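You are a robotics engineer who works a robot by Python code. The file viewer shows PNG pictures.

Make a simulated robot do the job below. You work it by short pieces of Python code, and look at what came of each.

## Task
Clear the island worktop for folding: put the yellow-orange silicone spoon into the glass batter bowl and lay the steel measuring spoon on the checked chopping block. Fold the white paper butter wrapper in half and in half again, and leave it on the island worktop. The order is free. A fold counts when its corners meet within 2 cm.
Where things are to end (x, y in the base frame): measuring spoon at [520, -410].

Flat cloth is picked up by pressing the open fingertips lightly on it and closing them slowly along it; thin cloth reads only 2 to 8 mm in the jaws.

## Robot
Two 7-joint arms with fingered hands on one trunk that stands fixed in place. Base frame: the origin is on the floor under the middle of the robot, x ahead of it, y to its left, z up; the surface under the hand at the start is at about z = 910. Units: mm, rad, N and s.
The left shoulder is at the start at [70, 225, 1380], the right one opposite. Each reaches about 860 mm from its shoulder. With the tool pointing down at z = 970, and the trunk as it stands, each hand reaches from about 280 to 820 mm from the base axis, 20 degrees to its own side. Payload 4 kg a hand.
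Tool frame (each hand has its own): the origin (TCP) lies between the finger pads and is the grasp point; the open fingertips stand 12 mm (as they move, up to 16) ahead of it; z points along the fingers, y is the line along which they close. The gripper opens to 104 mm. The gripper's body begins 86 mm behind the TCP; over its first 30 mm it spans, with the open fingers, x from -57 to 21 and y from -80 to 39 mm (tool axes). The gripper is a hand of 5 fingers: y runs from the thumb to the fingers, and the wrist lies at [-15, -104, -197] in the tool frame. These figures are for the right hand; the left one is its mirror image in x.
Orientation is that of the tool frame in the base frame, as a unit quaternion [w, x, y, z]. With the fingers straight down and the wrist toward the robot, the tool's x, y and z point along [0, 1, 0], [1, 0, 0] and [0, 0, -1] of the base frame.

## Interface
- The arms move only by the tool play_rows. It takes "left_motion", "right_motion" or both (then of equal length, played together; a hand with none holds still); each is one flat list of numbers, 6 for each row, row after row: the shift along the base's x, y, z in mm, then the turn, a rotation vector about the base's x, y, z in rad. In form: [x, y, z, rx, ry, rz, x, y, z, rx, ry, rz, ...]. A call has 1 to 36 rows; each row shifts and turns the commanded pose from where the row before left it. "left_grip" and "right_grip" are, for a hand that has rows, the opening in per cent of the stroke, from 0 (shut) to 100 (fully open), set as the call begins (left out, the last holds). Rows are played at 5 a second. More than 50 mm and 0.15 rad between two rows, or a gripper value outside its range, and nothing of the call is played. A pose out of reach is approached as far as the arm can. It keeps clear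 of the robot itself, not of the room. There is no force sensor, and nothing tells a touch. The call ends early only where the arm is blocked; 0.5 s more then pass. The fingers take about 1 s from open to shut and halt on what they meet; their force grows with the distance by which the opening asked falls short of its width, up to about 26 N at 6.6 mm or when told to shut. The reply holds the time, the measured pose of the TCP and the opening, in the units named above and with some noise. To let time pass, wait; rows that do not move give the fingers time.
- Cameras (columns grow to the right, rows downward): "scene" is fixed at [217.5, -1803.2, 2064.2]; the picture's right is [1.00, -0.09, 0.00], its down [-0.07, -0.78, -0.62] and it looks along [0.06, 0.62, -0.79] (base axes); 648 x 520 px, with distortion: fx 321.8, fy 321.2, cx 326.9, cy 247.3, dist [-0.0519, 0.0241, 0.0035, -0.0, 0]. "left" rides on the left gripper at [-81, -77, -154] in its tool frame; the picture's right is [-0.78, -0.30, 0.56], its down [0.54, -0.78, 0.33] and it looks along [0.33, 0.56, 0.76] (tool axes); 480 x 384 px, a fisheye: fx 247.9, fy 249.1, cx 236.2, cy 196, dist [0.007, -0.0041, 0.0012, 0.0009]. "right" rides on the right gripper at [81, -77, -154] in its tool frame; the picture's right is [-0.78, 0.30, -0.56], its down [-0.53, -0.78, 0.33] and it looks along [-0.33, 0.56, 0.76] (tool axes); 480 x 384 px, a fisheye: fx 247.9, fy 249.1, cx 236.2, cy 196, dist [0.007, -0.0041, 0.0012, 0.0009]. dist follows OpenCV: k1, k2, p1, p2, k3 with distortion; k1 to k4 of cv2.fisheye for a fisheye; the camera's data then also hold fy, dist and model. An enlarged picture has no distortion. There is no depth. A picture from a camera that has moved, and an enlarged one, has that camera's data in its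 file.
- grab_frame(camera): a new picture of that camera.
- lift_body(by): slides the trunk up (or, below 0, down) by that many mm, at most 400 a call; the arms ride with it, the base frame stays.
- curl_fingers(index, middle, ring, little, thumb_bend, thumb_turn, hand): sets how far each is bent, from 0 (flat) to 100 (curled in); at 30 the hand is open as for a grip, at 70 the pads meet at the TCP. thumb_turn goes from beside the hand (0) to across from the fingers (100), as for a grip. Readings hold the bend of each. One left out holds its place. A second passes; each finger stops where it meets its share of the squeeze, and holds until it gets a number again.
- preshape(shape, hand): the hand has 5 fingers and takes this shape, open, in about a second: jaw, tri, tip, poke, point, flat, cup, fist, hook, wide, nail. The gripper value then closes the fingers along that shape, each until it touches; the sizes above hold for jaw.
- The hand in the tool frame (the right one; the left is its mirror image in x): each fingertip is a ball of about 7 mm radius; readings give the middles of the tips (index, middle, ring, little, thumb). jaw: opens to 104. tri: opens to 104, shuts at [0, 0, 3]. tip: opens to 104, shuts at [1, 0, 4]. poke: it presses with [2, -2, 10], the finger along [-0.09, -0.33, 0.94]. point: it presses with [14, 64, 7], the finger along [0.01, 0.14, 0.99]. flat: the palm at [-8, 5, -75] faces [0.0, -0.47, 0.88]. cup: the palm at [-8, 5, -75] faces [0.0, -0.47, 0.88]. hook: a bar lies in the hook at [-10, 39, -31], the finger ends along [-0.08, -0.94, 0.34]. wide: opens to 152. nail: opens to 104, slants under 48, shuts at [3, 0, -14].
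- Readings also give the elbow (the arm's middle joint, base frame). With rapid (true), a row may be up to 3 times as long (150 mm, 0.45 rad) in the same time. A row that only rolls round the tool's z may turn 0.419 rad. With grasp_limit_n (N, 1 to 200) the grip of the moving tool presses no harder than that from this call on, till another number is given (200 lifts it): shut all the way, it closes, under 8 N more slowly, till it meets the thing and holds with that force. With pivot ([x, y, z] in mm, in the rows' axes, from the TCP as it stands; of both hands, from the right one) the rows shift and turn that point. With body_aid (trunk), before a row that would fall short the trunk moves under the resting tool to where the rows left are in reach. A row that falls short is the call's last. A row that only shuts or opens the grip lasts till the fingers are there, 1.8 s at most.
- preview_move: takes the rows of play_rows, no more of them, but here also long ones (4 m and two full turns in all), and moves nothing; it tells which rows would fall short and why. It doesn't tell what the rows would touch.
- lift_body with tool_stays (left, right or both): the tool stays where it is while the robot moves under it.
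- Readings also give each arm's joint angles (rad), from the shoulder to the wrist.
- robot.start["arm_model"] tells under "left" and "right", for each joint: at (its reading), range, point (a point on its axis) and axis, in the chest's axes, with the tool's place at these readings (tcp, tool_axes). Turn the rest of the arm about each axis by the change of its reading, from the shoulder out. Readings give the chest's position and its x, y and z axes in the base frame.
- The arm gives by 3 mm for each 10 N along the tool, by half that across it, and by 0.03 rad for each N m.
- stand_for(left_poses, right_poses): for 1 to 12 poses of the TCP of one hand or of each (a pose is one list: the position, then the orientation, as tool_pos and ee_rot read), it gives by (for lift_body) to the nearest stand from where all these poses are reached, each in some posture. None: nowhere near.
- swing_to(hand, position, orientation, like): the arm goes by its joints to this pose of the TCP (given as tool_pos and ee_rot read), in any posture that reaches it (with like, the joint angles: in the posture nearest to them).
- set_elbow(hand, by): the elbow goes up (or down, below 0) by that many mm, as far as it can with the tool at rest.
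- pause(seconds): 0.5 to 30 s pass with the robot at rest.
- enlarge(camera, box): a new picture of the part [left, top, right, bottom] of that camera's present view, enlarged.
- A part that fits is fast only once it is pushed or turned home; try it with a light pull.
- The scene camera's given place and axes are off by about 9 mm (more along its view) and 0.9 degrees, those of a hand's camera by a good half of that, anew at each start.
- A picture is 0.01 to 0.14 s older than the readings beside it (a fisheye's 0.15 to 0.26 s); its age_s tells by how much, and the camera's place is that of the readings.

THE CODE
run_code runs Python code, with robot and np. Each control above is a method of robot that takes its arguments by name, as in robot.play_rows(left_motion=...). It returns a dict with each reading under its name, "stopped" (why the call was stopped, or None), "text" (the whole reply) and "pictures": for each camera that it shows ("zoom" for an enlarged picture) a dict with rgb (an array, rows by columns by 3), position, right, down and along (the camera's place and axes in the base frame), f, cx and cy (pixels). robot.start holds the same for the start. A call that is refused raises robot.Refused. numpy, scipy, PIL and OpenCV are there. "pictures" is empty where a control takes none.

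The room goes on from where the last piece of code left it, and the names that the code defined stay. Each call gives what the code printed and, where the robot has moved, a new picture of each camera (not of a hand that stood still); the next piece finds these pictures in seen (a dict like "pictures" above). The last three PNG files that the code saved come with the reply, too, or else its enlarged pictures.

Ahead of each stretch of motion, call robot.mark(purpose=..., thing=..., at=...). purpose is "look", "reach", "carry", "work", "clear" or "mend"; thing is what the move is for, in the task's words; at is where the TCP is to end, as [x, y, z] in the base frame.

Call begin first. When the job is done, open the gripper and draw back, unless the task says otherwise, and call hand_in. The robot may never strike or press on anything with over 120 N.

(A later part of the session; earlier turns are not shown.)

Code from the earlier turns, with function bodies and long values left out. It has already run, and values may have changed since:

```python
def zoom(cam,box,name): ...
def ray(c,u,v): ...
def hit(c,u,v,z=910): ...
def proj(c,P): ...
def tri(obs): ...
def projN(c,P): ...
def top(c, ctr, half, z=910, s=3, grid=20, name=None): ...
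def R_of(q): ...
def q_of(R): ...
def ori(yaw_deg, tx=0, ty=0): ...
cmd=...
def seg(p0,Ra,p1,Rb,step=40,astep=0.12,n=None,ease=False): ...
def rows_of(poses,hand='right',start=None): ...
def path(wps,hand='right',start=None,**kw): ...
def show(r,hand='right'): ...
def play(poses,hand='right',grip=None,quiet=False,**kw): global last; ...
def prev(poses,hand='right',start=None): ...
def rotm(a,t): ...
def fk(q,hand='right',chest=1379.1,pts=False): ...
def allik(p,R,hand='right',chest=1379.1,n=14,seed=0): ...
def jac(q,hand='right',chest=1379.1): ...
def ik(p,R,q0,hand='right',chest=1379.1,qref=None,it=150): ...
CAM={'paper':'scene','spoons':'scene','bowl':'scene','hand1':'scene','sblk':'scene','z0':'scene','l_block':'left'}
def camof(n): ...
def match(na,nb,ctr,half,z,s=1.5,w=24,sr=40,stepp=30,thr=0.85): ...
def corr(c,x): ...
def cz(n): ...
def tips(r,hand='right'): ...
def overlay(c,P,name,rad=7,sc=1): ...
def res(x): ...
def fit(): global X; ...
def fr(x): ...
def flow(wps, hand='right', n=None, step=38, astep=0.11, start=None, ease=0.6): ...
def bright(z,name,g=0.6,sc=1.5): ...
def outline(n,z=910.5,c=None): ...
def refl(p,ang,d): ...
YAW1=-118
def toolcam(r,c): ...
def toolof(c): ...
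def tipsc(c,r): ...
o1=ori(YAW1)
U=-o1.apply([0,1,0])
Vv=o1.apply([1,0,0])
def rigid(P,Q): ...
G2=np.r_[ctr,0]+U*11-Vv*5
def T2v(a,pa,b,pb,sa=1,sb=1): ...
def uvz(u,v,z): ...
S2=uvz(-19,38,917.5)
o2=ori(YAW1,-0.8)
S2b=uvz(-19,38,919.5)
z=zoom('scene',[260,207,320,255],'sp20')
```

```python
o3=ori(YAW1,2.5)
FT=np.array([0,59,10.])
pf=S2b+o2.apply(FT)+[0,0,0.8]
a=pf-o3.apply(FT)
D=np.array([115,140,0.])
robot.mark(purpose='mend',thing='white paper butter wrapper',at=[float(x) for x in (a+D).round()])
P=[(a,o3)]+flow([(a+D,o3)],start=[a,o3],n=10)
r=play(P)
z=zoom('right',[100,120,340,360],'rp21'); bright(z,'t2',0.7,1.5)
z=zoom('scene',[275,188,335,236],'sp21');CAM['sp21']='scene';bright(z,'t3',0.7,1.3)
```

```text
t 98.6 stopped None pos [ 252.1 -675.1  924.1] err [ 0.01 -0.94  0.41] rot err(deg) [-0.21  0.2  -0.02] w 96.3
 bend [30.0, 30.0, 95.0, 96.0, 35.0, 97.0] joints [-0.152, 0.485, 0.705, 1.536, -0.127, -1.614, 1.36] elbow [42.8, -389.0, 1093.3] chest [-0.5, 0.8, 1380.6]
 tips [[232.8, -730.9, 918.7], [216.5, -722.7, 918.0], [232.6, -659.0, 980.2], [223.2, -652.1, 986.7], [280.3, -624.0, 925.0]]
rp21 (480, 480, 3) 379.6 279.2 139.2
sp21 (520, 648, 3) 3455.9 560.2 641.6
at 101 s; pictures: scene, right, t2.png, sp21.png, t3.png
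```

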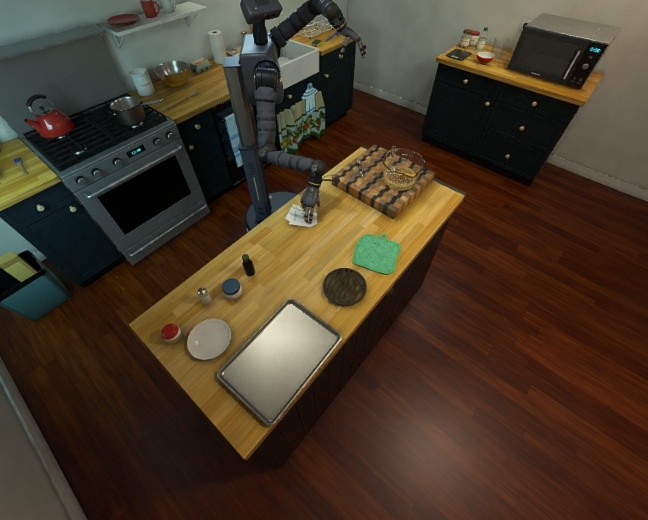

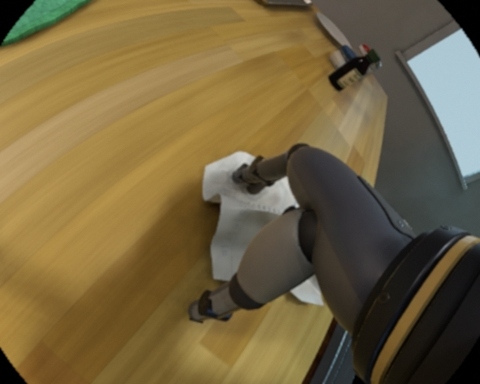

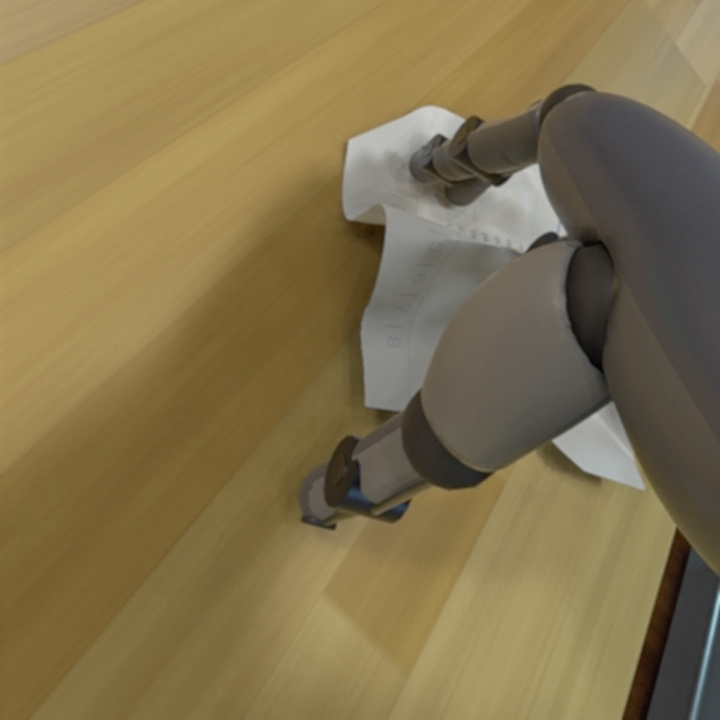

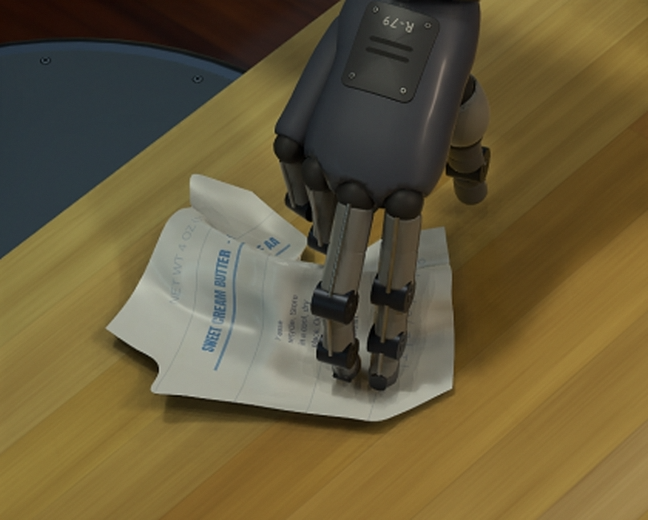

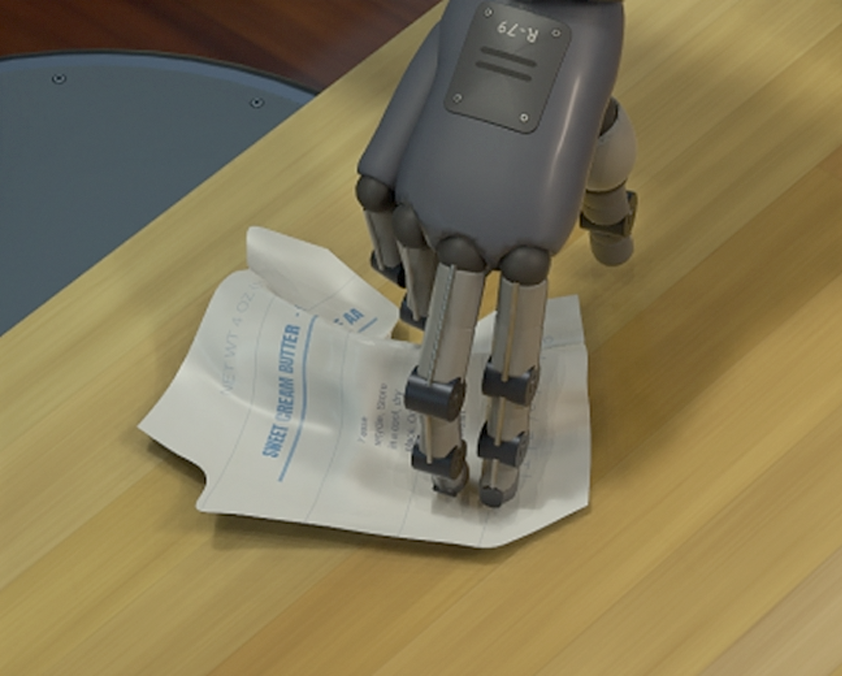

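```python
robot.mark(purpose='mend',thing='white paper butter wrapper',at=[225,-640,1010])
pc=cmd['right'][0]
o4=ori(-100,-10)
r=play(flow([(pc+[0,3,35],o3),(np.array([228,-630,1020.]),o4)],n=5),quiet=True)
r=robot.preshape(shape='flat',hand='right'); last=r; show(r); print(r['right_fingertips'])
z=zoom('right',[90,150,320,380],'rp22'); bright(z,'t2',0.7,1.7)
z=zoom('scene',[272,170,342,236],'sp22');CAM['sp22']='scene';bright(z,'t3',0.7,1.4)
```

```text
t 104.7 stopped None pos [ 226.1 -630.5 1019.4] err [-1.9 -0.5 -0.6] rot err(deg) [-0.01  0.17  0.08] w 0.0
 bend [0.0, 2.0, 5.0, 13.0, 33.0, 18.0] joints [-0.44, 0.445, 0.717, 2.061, -0.159, -1.677, 1.208] elbow [-40.0, -377.7, 1107.9] chest [-1.0, 0.6, 1380.5]
 tips [[222.4, -720.7, 1057.8], [197.3, -725.5, 1053.9], [178.9, -711.2, 1055.4], [161.1, -682.3, 1060.1], [266.3, -682.1, 1072.6]]
[[11.8, 94.8, -22.2], [-12.1, 103.0, -16.8], [-32.7, 92.6, -20.1], [-55.2, 68.3, -29.1], [48.3, 52.5, -44.9]]
rp22 (480, 480, 3) 371.2 317.7 80.1
sp22 (520, 648, 3) 2509.3 480.0 608.2
at 105 s; pictures: scene, right, t2.png, sp22.png, t3.png
```

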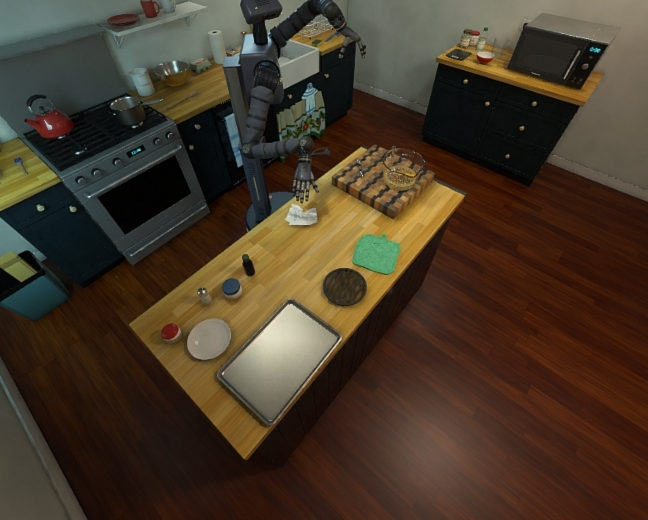

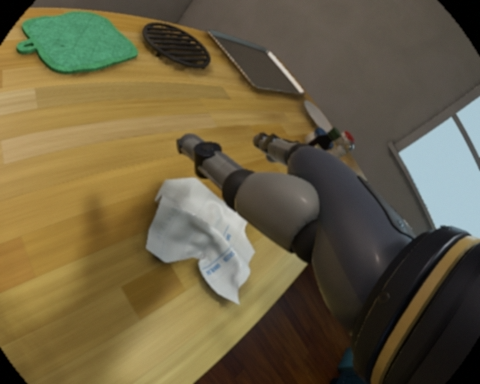

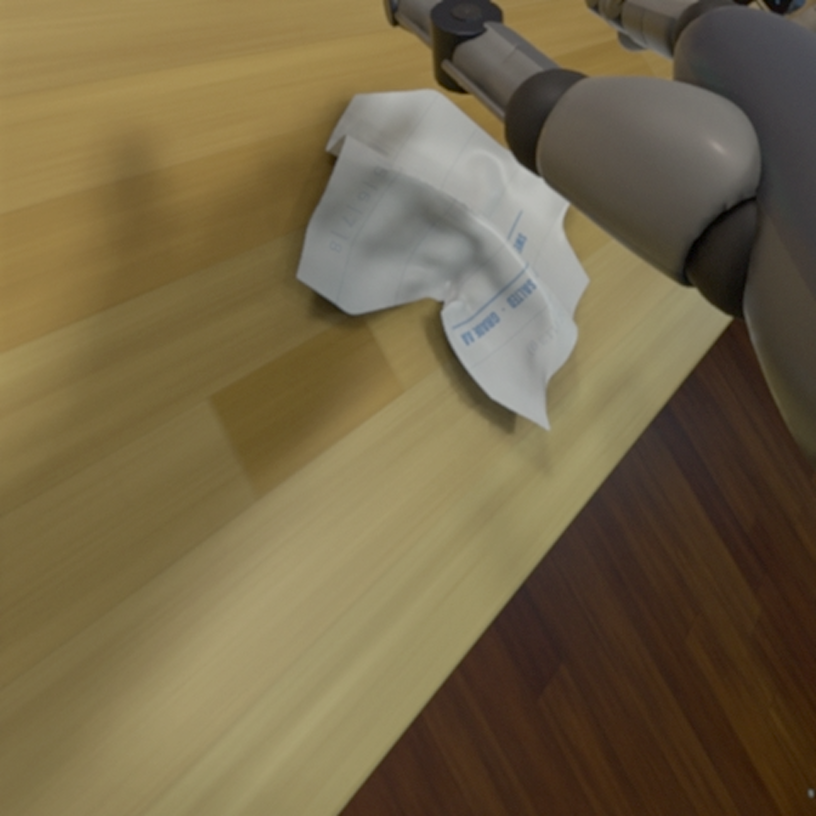

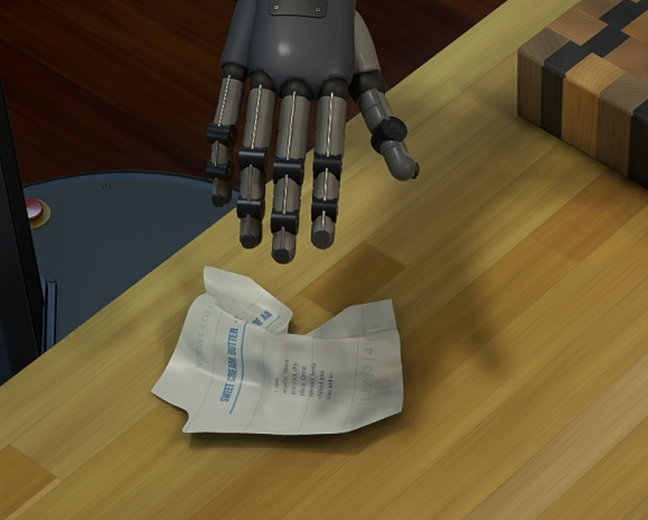

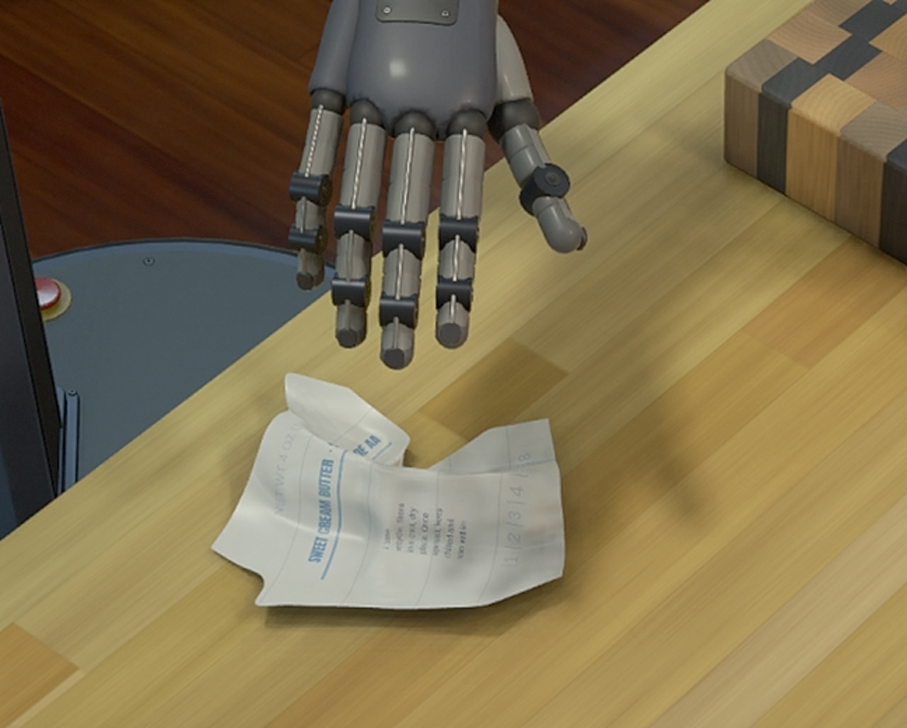

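```python
z=zoom('right',[135,165,275,315],'rp23'); bright(z,'t2',0.8,1.8)
z=zoom('scene',[283,199,323,231],'sp23');CAM['sp23']='scene';bright(z,'t3',0.8,1.4)
pts={}
for k,pa,pb in (('F',(296,276),(549,419)),('E',(353,315),(491,428)),('I',(354,95),(562,577)),('J',(432,89),(478,607)),('valley+v',(326,150),(564,540)),('ridge+v',(347,136),(560,492)),('A',(549,430),(288,373)),('B',(496,402),(347,388)),('C',(443,316),(410,437)),('N',(588,280),(211,549)),('M',(563,228),(263,580)),('line0',(521,211),(321,578)),('line1',(452,329),(392,441)),('ridge-v',(577,335),(275,420))):
    P,e=tri([(cz('rp22'),pa[0]/1.7,pa[1]/1.7),(cz('sp22'),pb[0]/1.4,pb[1]/1.4)]);pts[k]=P;print(k,P.round(),e[0])
```

```text
rp23 (480, 480, 3) 702.9 345.2 92.7
sp23 (520, 648, 3) 4795.6 680.6 743.5
F [ 263. -639.  923.] 0.1
E [ 236. -634.  915.] 0.7
I [ 263. -734.  919.] 0.2
J [ 226. -755.  925.] 1.5
valley+v [ 265. -704.  911.] 0.1
ridge+v [ 264. -699.  936.] 0.2
A [ 145. -605.  931.] 0.4
B [ 171. -612.  926.] 1.2
C [ 199. -642.  921.] 0.6
N [ 107. -693.  910.] 0.0
M [ 129. -717.  913.] 0.8
line0 [ 156. -717.  911.] 0.3
line1 [ 191. -640.  917.] 0.2
ridge-v [ 139. -645.  940.] 0.4
at 105 s; pictures: t2.png, sp23.png, t3.png
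```

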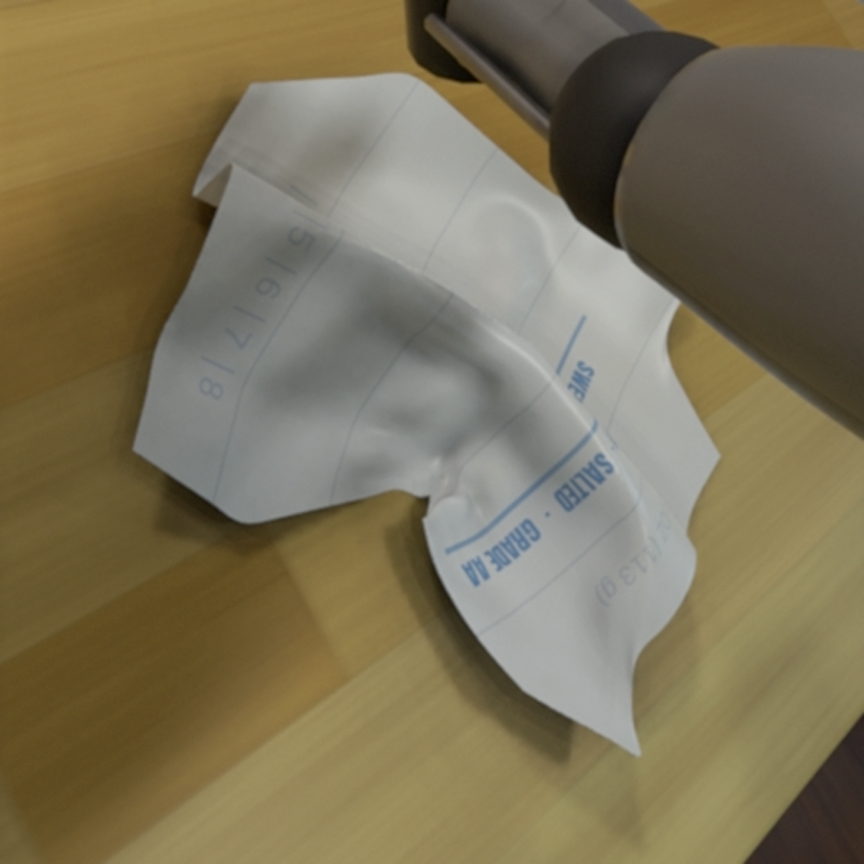

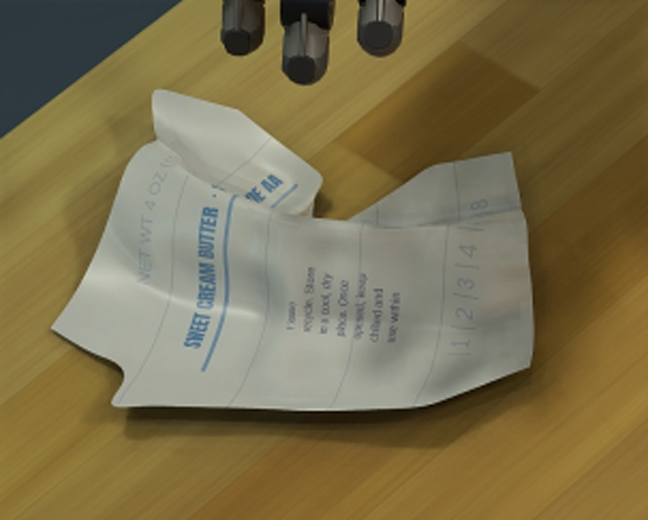

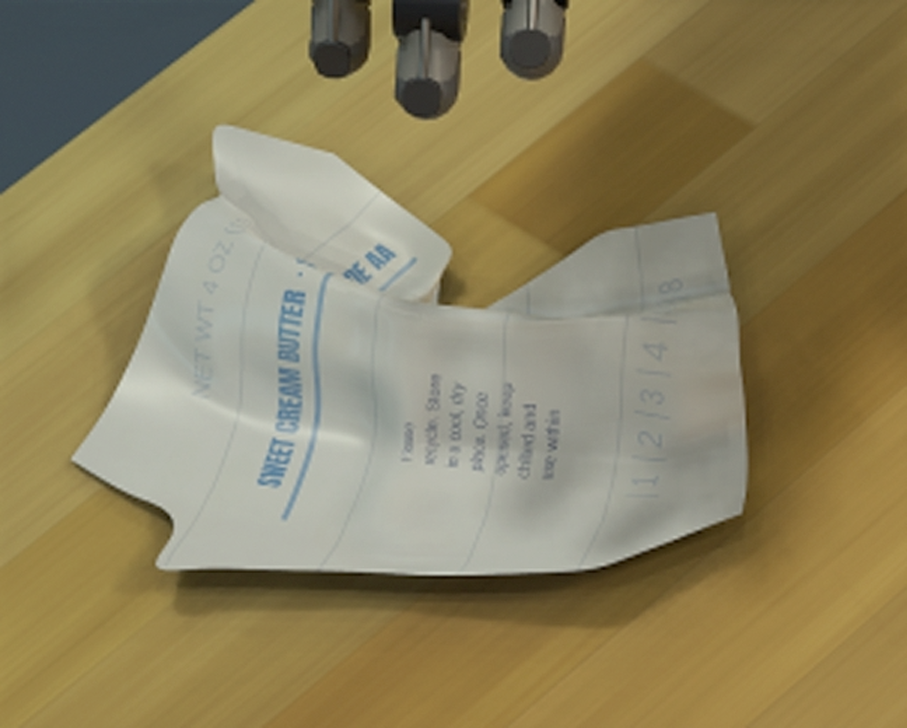

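```python
TF=np.array(last['right_fingertips'])
EXTRA=np.array([[-8,5,-75],[-15,-104,-197],[81,-77,-154]])
for tx,ty in ((-28,0),(-30,0),(-30,-2),(-31,-2),(-30,2)):
    o=ori(-102,tx,ty); h=o.apply(np.r_[TF,EXTRA])[:,2]; print(tx,ty,(h-h[1]).round(1))
oP=ori(-102,-30,-1.5)
def at_tip(xyz,o,i=1): return np.array(xyz,float)-o.apply(TF[i])
a0=at_tip([238,-729,948],oP);a1=at_tip([243,-705,917],oP);print(a0,a1,a1+oP.apply(EXTRA))
prev([(a0,oP),(a1,oP)]);
for p in ((100,150),(300,12),(0,256)): pass
c=cz('sp22'); E1,E2=hit(c,0,383,910),hit(c,565,2,910); print('edge',E1,E2)
```

```text
-28 0 [ 0.9  0.  -2.  -5.4  1.1  5.4 61.9 36.6]
-30 0 [ 0.6  0.  -2.3 -6.7 -0.9  1.4 52.6 28.8]
-30 -2 [-0.1  0.  -1.7 -5.4 -2.8  1.2 52.6 25.9]
-31 -2 [-0.3  0.  -1.9 -6.  -3.7 -0.7 47.8 22. ]
-30 2 [ 1.3  0.  -3.  -8.   0.9  1.5 52.4 31.6]
[ 266.17 -652.54  881.68] [ 271.17 -628.54  850.68] [[ 272.18 -594.75  918.29]
 [ 300.78 -441.89  969.57]
 [ 383.96 -506.73  943.67]]
every row is in reach
right fingertips at the last pose, as now bent (base frame): [[268.0, -701.0, 917.0], [244.0, -705.0, 917.0], [225.0, -690.0, 915.0], [209.0, -660.0, 911.0], [314.0, -661.0, 914.0]]
edge [  12.26 -676.9   910.  ] [ 408.54 -333.76  910.  ]
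at 105 s; pictures: scene
```

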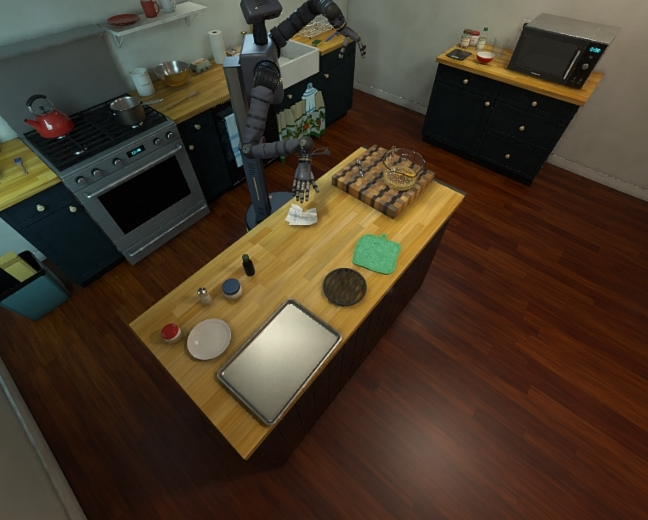

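```python
oP=ori(-24,-30.5,-1)
uP=oP.apply([1,0,0]);uP[2]=0
b1=at_tip([270,-694,919],oP); b0=b1-uP*22+[0,0,30]
robot.mark(purpose='mend',thing='white paper butter wrapper',at=[float(x) for x in b1.round()])
P=flow([(b0+[0,0,25],oP),(b0,oP)],step=30,astep=0.12)+seg(b0,oP,b1,oP,n=5)
for p,R in P: print(p.round(),(p+R.apply(np.r_[TF[[1,3,4]],EXTRA]))[:,2].round())
pr=robot.preview_move(right_motion=rows_of(P)); print(pr['text'])
q=np.array(last['right_joint angles'])
for p,R in P: q,e=ik(p,R,q,it=30)
print(q,e,fk(q,pts=True)[2][[3,5]])
```

```text
[ 226. -633. 1020.] [1055. 1061. 1074. 1094. 1194. 1158.]
[ 223. -636. 1019.] [1056. 1060. 1074. 1093. 1191. 1156.]
[ 219. -640. 1017.] [1056. 1059. 1074. 1091. 1186. 1153.]
[ 215. -645. 1014.] [1055. 1057. 1072. 1088. 1179. 1148.]
[ 211. -649. 1009.] [1053. 1053. 1069. 1082. 1170. 1140.]
[ 207. -654. 1003.] [1049. 1048. 1064. 1075. 1158. 1131.]
[ 204. -658.  994.] [1043. 1041. 1056. 1066. 1145. 1118.]
[ 200. -662.  984.] [1036. 1033. 1047. 1055. 1129. 1104.]
[ 198. -665.  972.] [1027. 1023. 1036. 1043. 1112. 1087.]
[ 196. -667.  959.] [1017. 1012. 1024. 1029. 1093. 1070.]
[ 194. -669.  946.] [1007. 1001. 1011. 1015. 1075. 1051.]
[ 193. -670.  933.] [ 996.  990.  998. 1001. 1057. 1033.]
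[ 193. -670.  920.] [ 985.  979.  985.  988. 1041. 1017.]
[ 192. -671.  909.] [ 975.  969.  973.  976. 1026. 1001.]
[ 192. -671.  895.] [ 962.  956.  960.  962. 1012.  987.]
[ 192. -671.  882.] [949. 943. 947. 949. 999. 974.]
[ 194. -667.  876.] [943. 937. 941. 943. 993. 968.]
[ 196. -663.  870.] [937. 931. 935. 937. 987. 962.]
[ 198. -659.  864.] [931. 925. 929. 931. 981. 956.]
[ 200. -655.  858.] [925. 919. 923. 925. 975. 950.]
[ 202. -651.  852.] [919. 913. 917. 919. 969. 944.]
every row is in reach
right fingertips at the last pose, as now bent (base frame): [[271.0, -668.0, 919.0], [270.0, -693.0, 919.0], [251.0, -708.0, 917.0], [219.0, -718.0, 912.0], [241.0, -615.0, 916.0]]
[-0.8   0.52  0.53  1.22 -0.01  0.45  0.79] 1.9194455347362673e-13 [[-120.9  -396.35 1170.63]
 [  23.18 -583.77  969.1 ]]
at 105 s; pictures: scene
```

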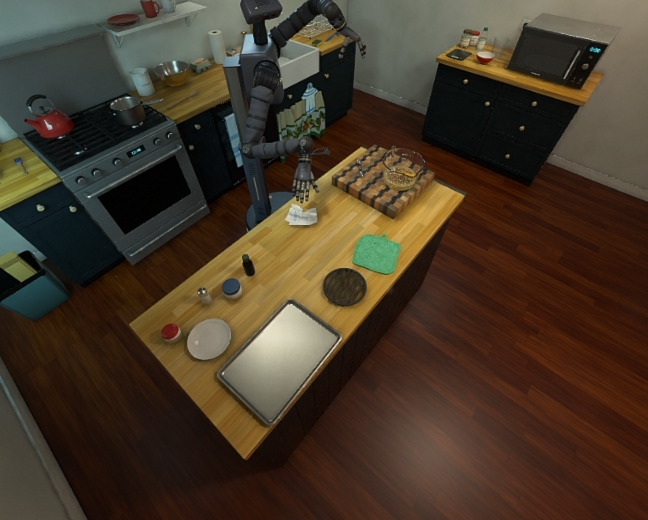

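```python
r=play(P[:-1])
z=zoom('scene',[262,180,332,236],'sp24');CAM['sp24']='scene';bright(z,'t3',0.7,1.4)
z=zoom('right',[90,60,320,290],'rp24'); bright(z,'t2',0.6,1.5)
```

```text
t 109.2 stopped None pos [ 198.7 -654.9  858.4] err [-1.09 -0.27  0.33] rot err(deg) [-0.22  0.16 -0.  ] w 0.0
 bend [1.0, 0.0, 1.0, 0.0, 32.0, 0.0] joints [-0.827, 0.531, 0.532, 1.237, 0.035, 0.445, 0.766] elbow [-123.0, -399.2, 1176.8] chest [-1.0, 0.8, 1380.3]
 tips [[266.9, -672.5, 923.3], [269.3, -697.2, 928.7], [251.1, -712.6, 925.1], [218.9, -722.6, 928.6], [237.7, -626.4, 925.7]]
sp24 (520, 648, 3) 2956.2 600.3 624.0
rp24 (480, 480, 3) 416.2 315.7 291.6
at 109 s; pictures: scene, right, t3.png, rp24.png, t2.png
```

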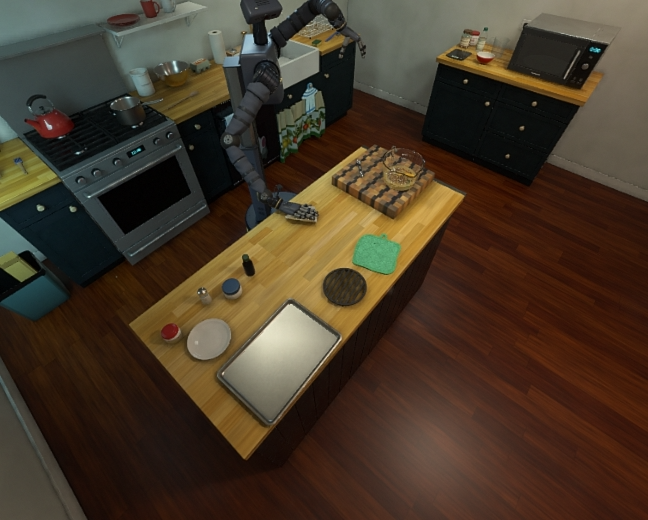

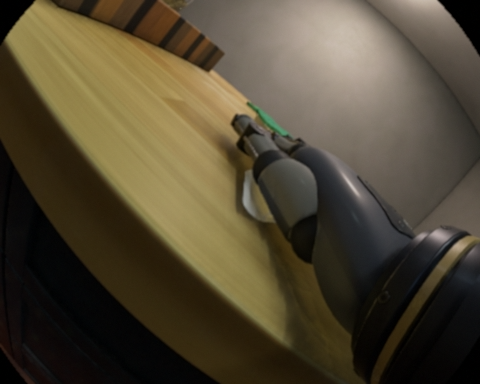

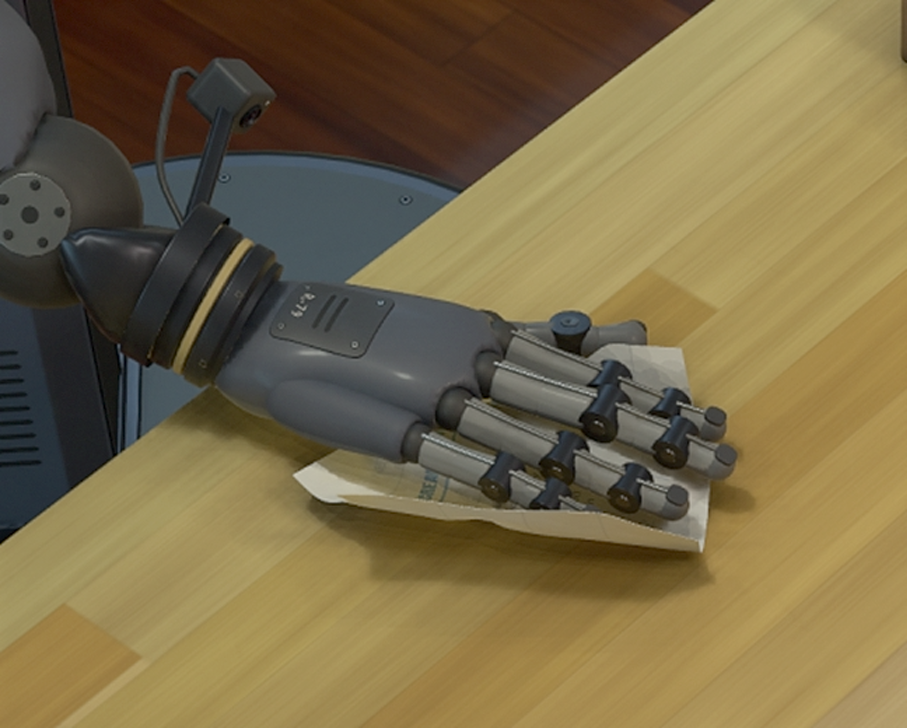

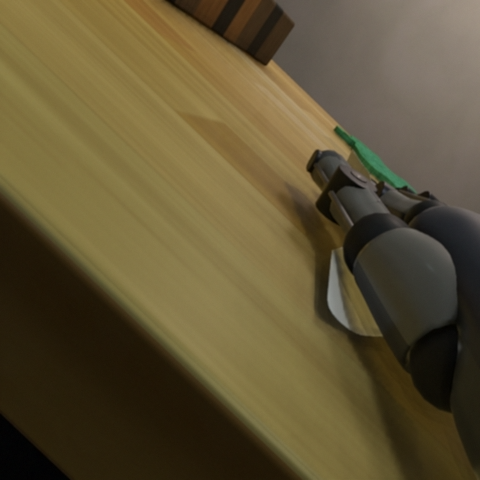

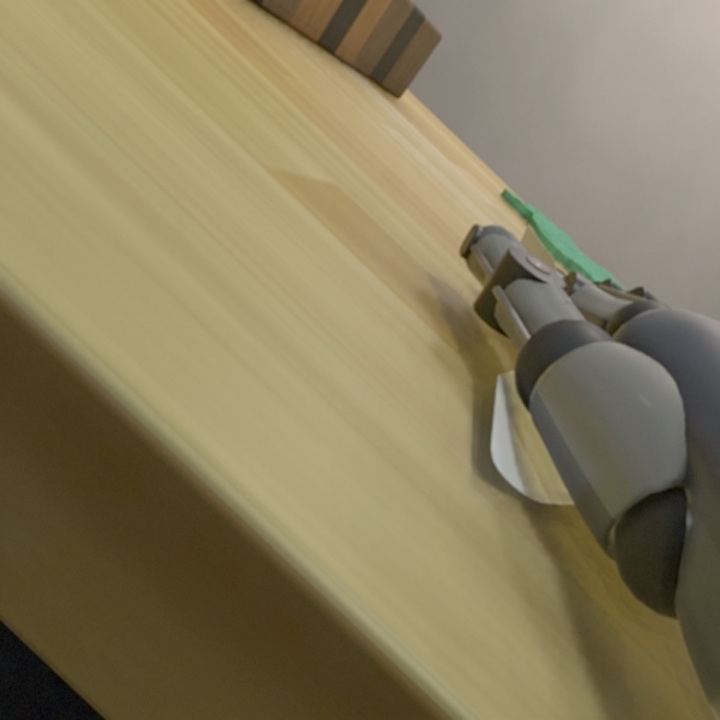

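```python
b2=b1-[0,0,1.5]
r=play([(b1,oP),(b2,oP),(b2,oP)])
z=zoom('scene',[262,180,332,236],'sp25');CAM['sp25']='scene';bright(z,'t1',0.7,1.4)
oQ=ori(-55,-22,0)
bb=at_tip([262,-665,1035],oQ)
r=play(flow([(b2+uP*6+[0,0,35],oP),(bb,oQ)],n=8))
z=zoom('scene',[278,190,328,230],'sp26');CAM['sp26']='scene';bright(z,'t3',0.7,1.4)
z=zoom('right',[60,90,320,350],'rp26'); bright(z,'t2',0.7,1.7)
```

```text
t 110.3 stopped None pos [ 200.7 -649.7  852. ] err [-0.91  0.93  1.43] rot err(deg) [0.1  0.27 0.16] w 0.0
 bend [0.0, 0.0, 1.0, 0.0, 70.0, 0.0] joints [-0.813, 0.529, 0.518, 1.227, 0.033, 0.443, 0.764] elbow [-122.5, -397.3, 1175.9] chest [-0.9, 1.4, 1379.6]
 tips [[271.4, -667.0, 918.9], [271.6, -692.2, 922.0], [253.4, -709.0, 918.1], [221.2, -717.7, 921.8], [241.1, -623.9, 920.5]]
sp25 (520, 648, 3) 2956.2 600.3 624.0
t 112.7 stopped None pos [ 219.8 -585.2  980.7] err [-0.94 -0.21 -0.14] rot err(deg) [-0.2   0.24  0.04] w 0.0
 bend [1.0, 0.0, 1.0, 0.0, 70.0, 0.0] joints [-0.848, 0.204, 0.731, 2.131, -0.065, -0.677, 0.859] elbow [-161.6, -305.9, 1159.1] chest [-0.1, -0.5, 1380.4]
 tips [[273.7, -643.6, 1034.7], [263.8, -665.8, 1038.2], [239.6, -668.7, 1034.9], [207.6, -662.3, 1042.6], [273.4, -589.9, 1044.8]]
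sp26 (520, 648, 3) 4141.2 632.5 742.3
rp26 (480, 480, 3) 330.8 342.7 183.8
at 113 s; pictures: scene, right, t3.png, rp26.png, t2.png
```

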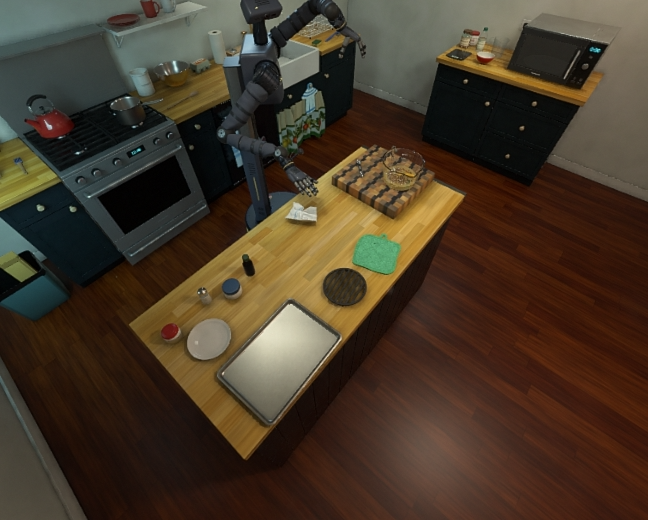

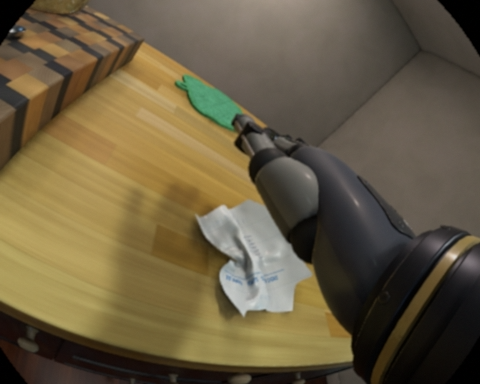

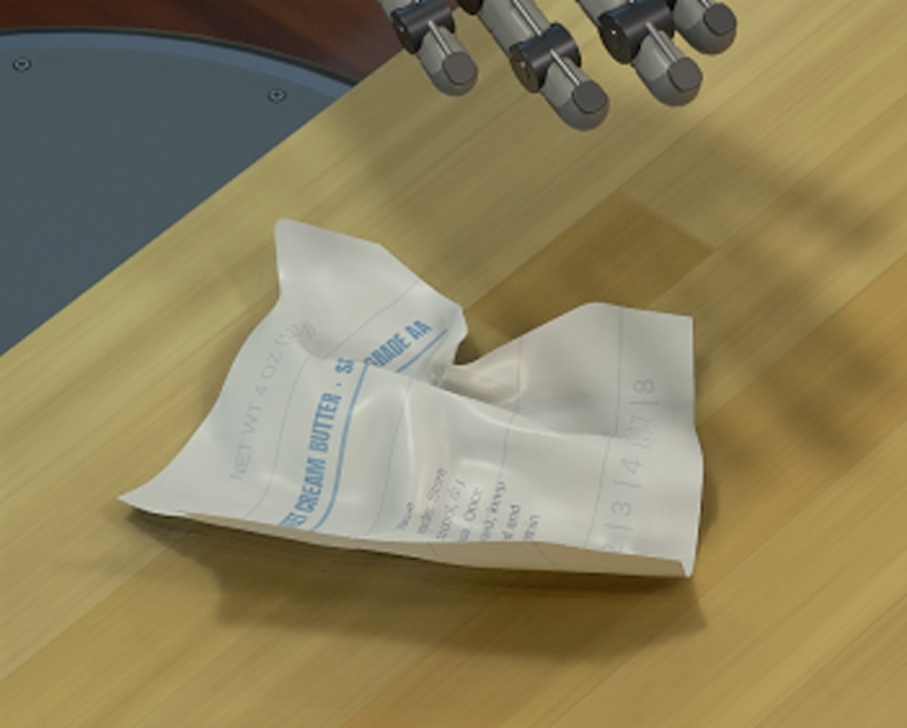

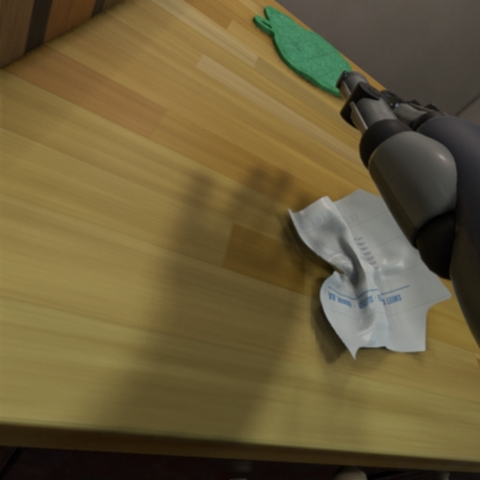

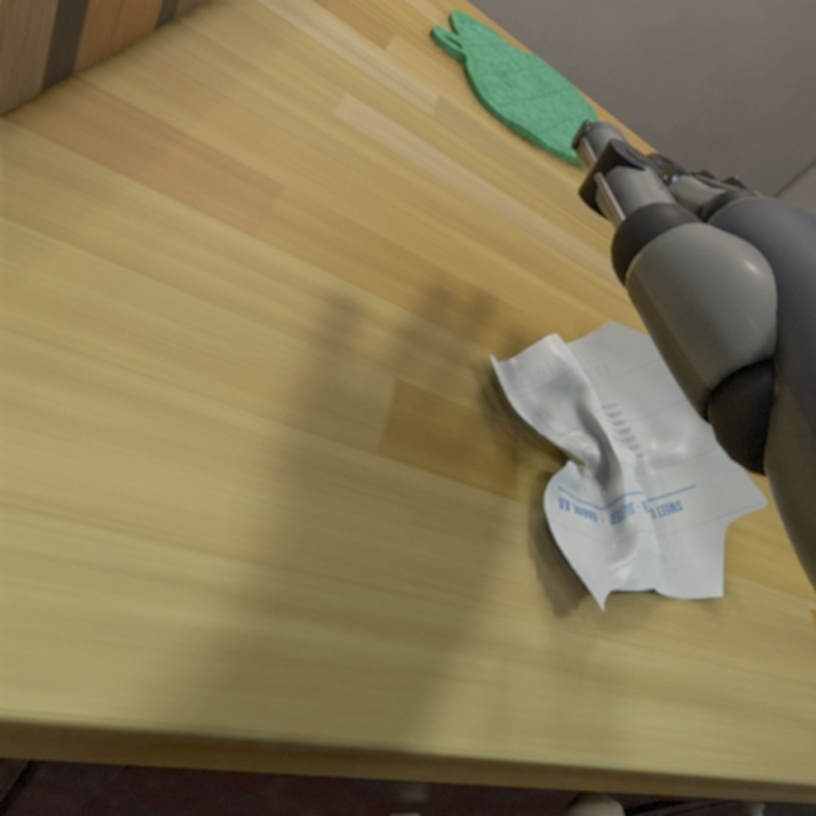

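View /workdir/runs/start0/t1.png

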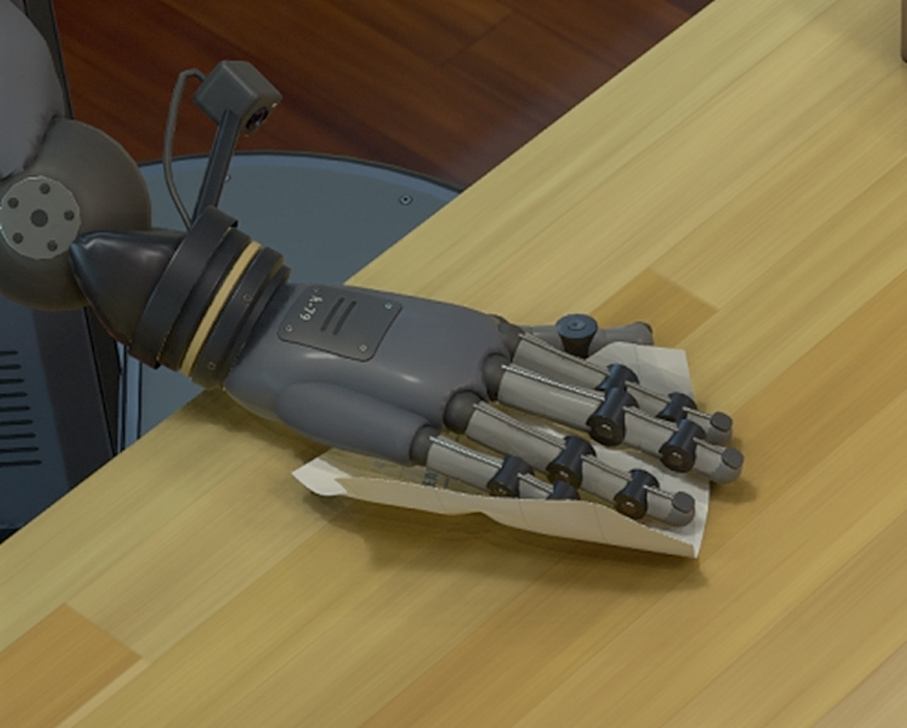

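```python
z=zoom('right',[185,185,325,325],'rp27'); bright(z,'t2',0.8,1.9)
z=zoom('scene',[282,197,322,229],'sp27');CAM['sp27']='scene';bright(z,'t3',0.8,1.5)
pts={}
for k,pa,pb in (('F',(490,354),(693,318)),('E',(512,405),(597,302)),('A',(604,611),(281,220)),('B',(560,548),(379,244)),('C',(546,493),(463,308)),('N',(723,597),(117,497)),('I',(611,320),(686,562)),('L',(767,503),(184,517)),('line1',(558,487),(446,328)),('ridge+v',(556,333),(697,434)),('valley+v',(568,343),(692,577)),('ridge-v',(615,590),(262,322)),('valley-v',(660,595),(185,460)),('D',(575,462),(452,367))):
    P,e=tri([(cz('rp26'),pa[0]/1.7,pa[1]/1.7),(cz('sp26'),pb[0]/1.4,pb[1]/1.4)]);pts[k]=P;print(k,P.round(),e[0])
```

```text
rp27 (480, 480, 3) 745.5 171.7 34.3
sp27 (520, 648, 3) 4795.6 696.0 773.7
F [ 267. -638.  925.] 0.8
E [ 240. -629.  925.] 0.3
A [ 153. -597.  933.] 0.2
B [ 180. -602.  927.] 0.2
C [ 201. -622.  919.] 1.4
N [ 105. -684.  917.] 0.2
I [ 258. -738.  933.] 0.0
L [ 125. -723.  949.] 1.5
line1 [ 198. -630.  919.] 0.5
ridge+v [ 264. -687.  929.] 0.1
valley+v [ 261. -721.  909.] 1.2
ridge-v [ 148. -623.  919.] 1.9
valley-v [ 125. -661.  905.] 2.1
D [ 201. -647.  921.] 2.0
at 113 s; pictures: t2.png, sp27.png, t3.png
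```

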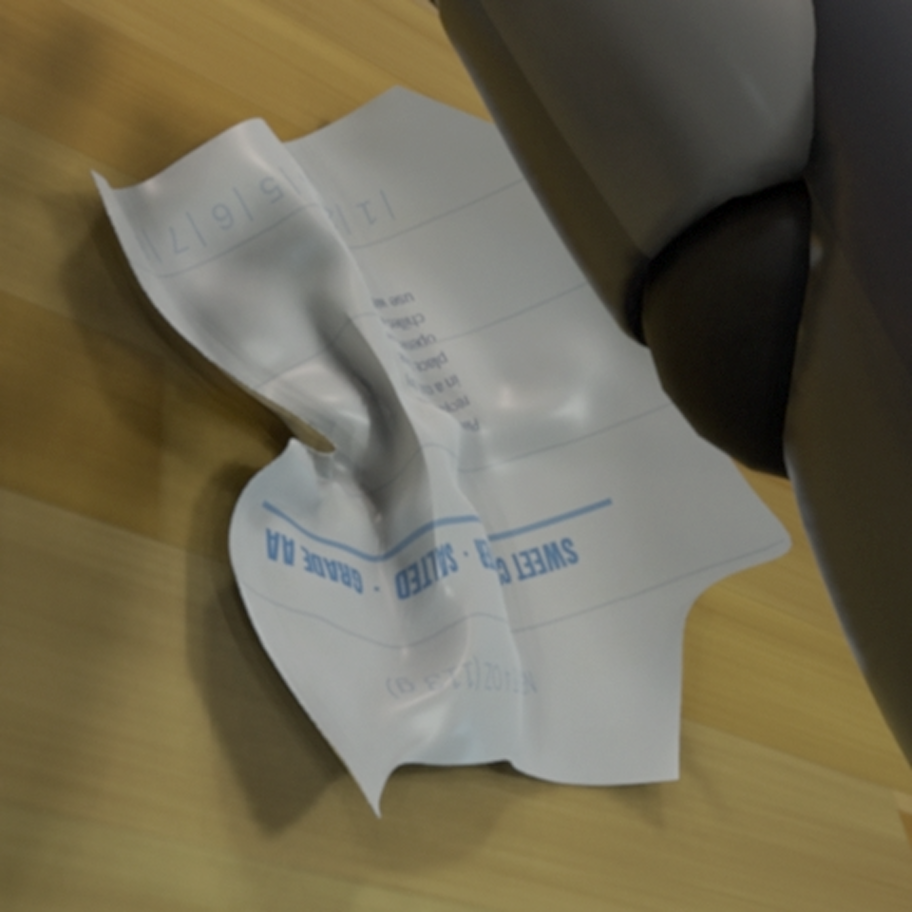

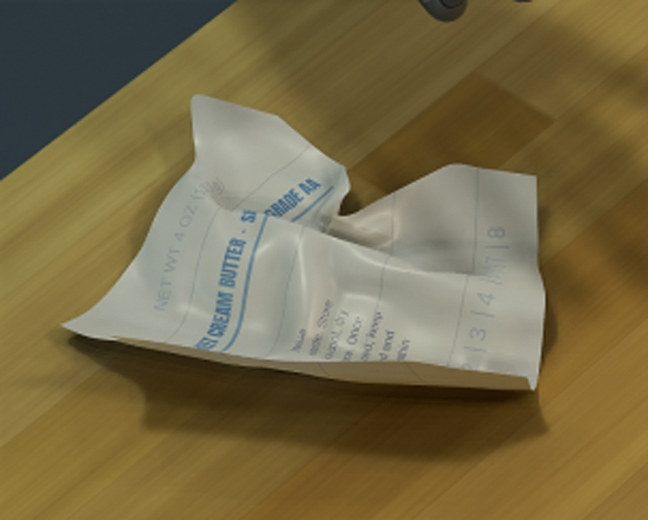

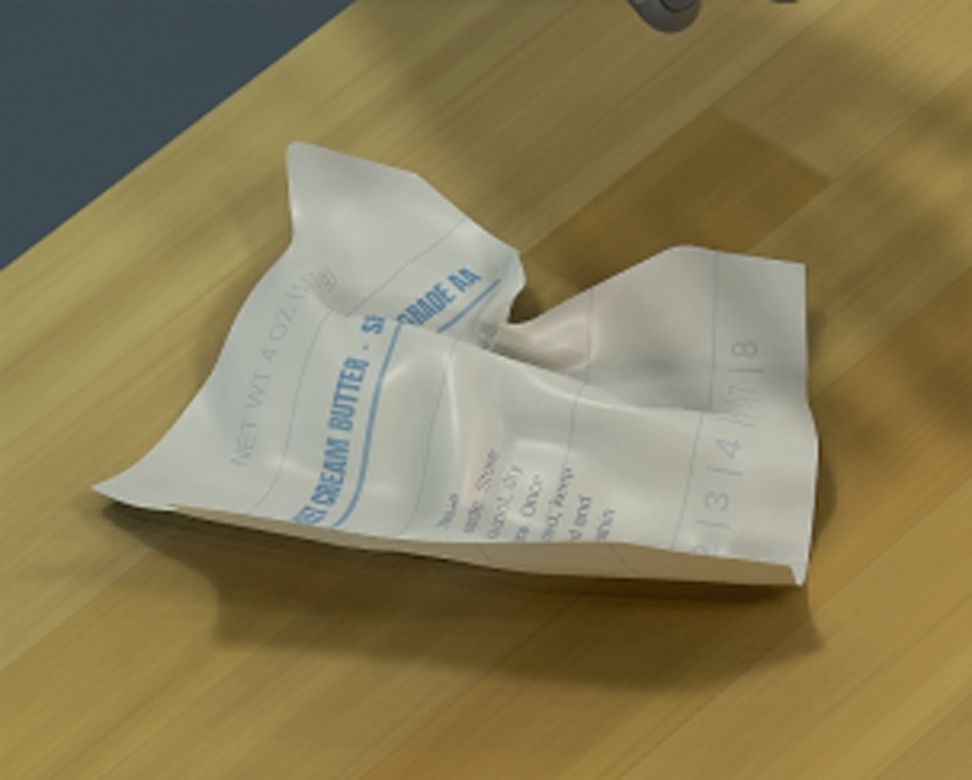

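```python
for k,pa,pb in (('ridge l2',(428,468),(448,338)),('ridge ul',(445,522),(398,321)),('ridge l3',(372,313),(585,388)),('ridge l4',(305,205),(716,412)),('ridge l1',(470,617),(332,318)),('ul end',(263,502),(497,280)),('l3 edge',(252,388),(594,287)),('l4 edge',(158,277),(716,252)),('D',(332,452),(510,322)),('dot',(374,590),(403,330)),('L',(790,545),(175,505)),('I',(398,86),(795,565))):
    P,e=tri([(cz('rp27'),pa[0]/1.9,pa[1]/1.9),(cz('sp27'),pb[0]/1.5,pb[1]/1.5)]);print(k,P.round(),e[0])
print('valley+ ul',hit(cz('rp27'),378/1.9,558/1.9,911),'l3',hit(cz('rp27'),300/1.9,358/1.9,911),'l2',hit(cz('rp27'),375/1.9,490/1.9,911))
top(cz('rp27'),(190,-670),100,915,s=4,name='t1');top(cz('sp27'),(190,-670),100,915,s=4,name='t2');
```

```text
ridge l2 [ 186. -659.  931.] 0.4
ridge ul [ 175. -653.  931.] 0.4
ridge l3 [ 215. -676.  930.] 0.0
ridge l4 [ 243. -684.  927.] 0.5
ridge l1 [ 160. -647.  928.] 0.0
ul end [ 198. -630.  919.] 1.0
l3 edge [ 218. -639.  924.] 1.0
l4 edge [ 245. -633.  926.] 1.7
D [ 199. -648.  923.] 0.6
dot [ 175. -642.  917.] 0.7
L [ 125. -722.  949.] 1.5
I [ 257. -737.  934.] 0.1
valley+ ul [ 176.77 -655.76  911.  ] l3 [ 217.09 -672.35  911.  ] l2 [ 186.72 -667.12  911.  ]
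at 113 s; pictures: t1.png, t2.png
```

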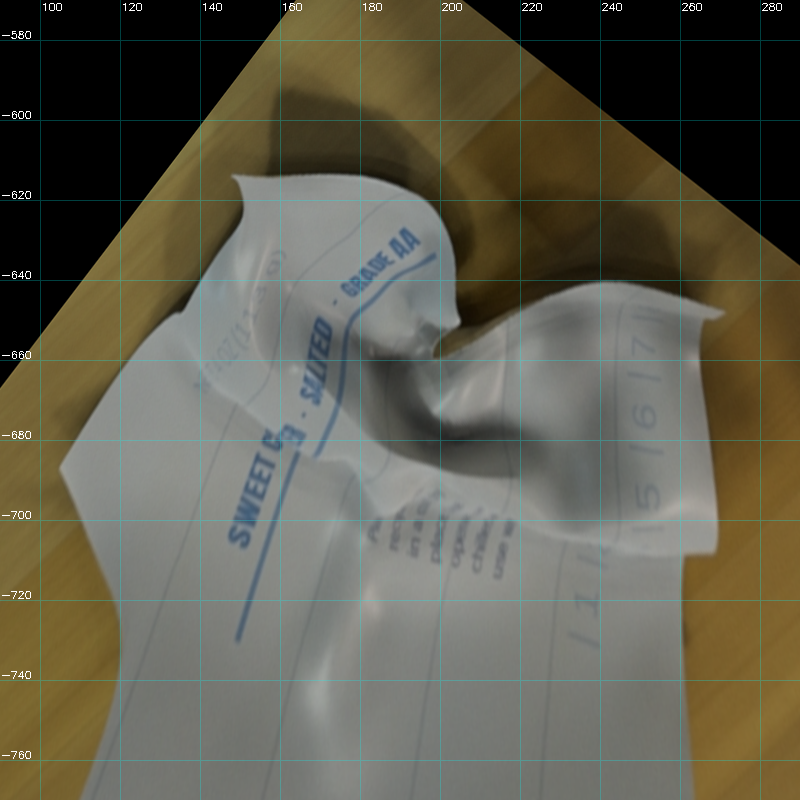

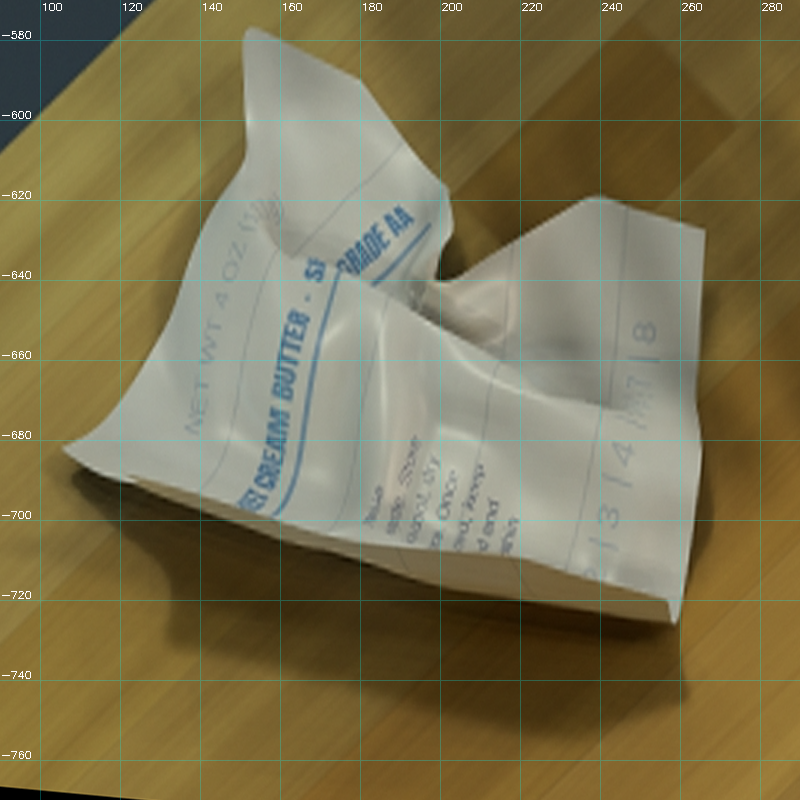

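```python
o5=ori(-104,-0.5)
H1=np.array([164.5,-665.5,921.])
robot.mark(purpose='mend',thing='white paper butter wrapper',at=[float(x) for x in H1.round()])
r=robot.curl_fingers(index=63,middle=63,ring=63,little=50,thumb_bend=35,thumb_turn=97,hand='right'); print(r['right_fingertips'],r['right_bend'])
r=play(flow([(H1+[8,20,68],ori(-92,-5)),(H1+[0,0,35],o5)],n=9))
print(r['right_fingertips'])
z=zoom('right',[110,140,330,360],'rp28'); bright(z,'t2',0.8,1.6)
z=zoom('scene',[278,190,328,230],'sp28');CAM['sp28']='scene';bright(z,'t3',0.8,1.3)
```

```text
[[7.8, 46.4, 3.6], [-13.2, 58.5, 9.1], [-30.3, 48.9, 5.9], [-49.7, 45.7, -15.2], [82.0, 5.3, -33.7]] [39.0, 29.0, 36.0, 42.0, 78.0, 25.0]
t 116.4 stopped None pos [ 163.2 -665.4  955.3] err [-1.3  0.1 -0.7] rot err(deg) [0.04 0.05 0.33] w 55.1
 bend [63.0, 63.0, 63.0, 50.0, 34.0, 96.0] joints [-0.48, 0.368, 0.915, 1.85, 0.021, -1.477, 1.101] elbow [-57.2, -360.3, 1108.6] chest [-0.4, -0.4, 1379.4]
 tips [[165.4, -682.2, 951.4], [148.6, -678.8, 951.8], [132.1, -675.8, 956.1], [108.8, -687.3, 967.6], [180.7, -614.1, 952.6]]
[[6.1, 15.8, 4.0], [-11.0, 16.4, 3.6], [-27.8, 17.5, -0.6], [-47.7, 34.2, -12.0], [4.9, -54.0, 2.3]]
rp28 (480, 480, 3) 421.5 281.3 110.6
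sp28 (520, 648, 3) 4141.2 632.5 742.3
at 116 s; pictures: scene, right, t2.png, sp28.png, t3.png
```

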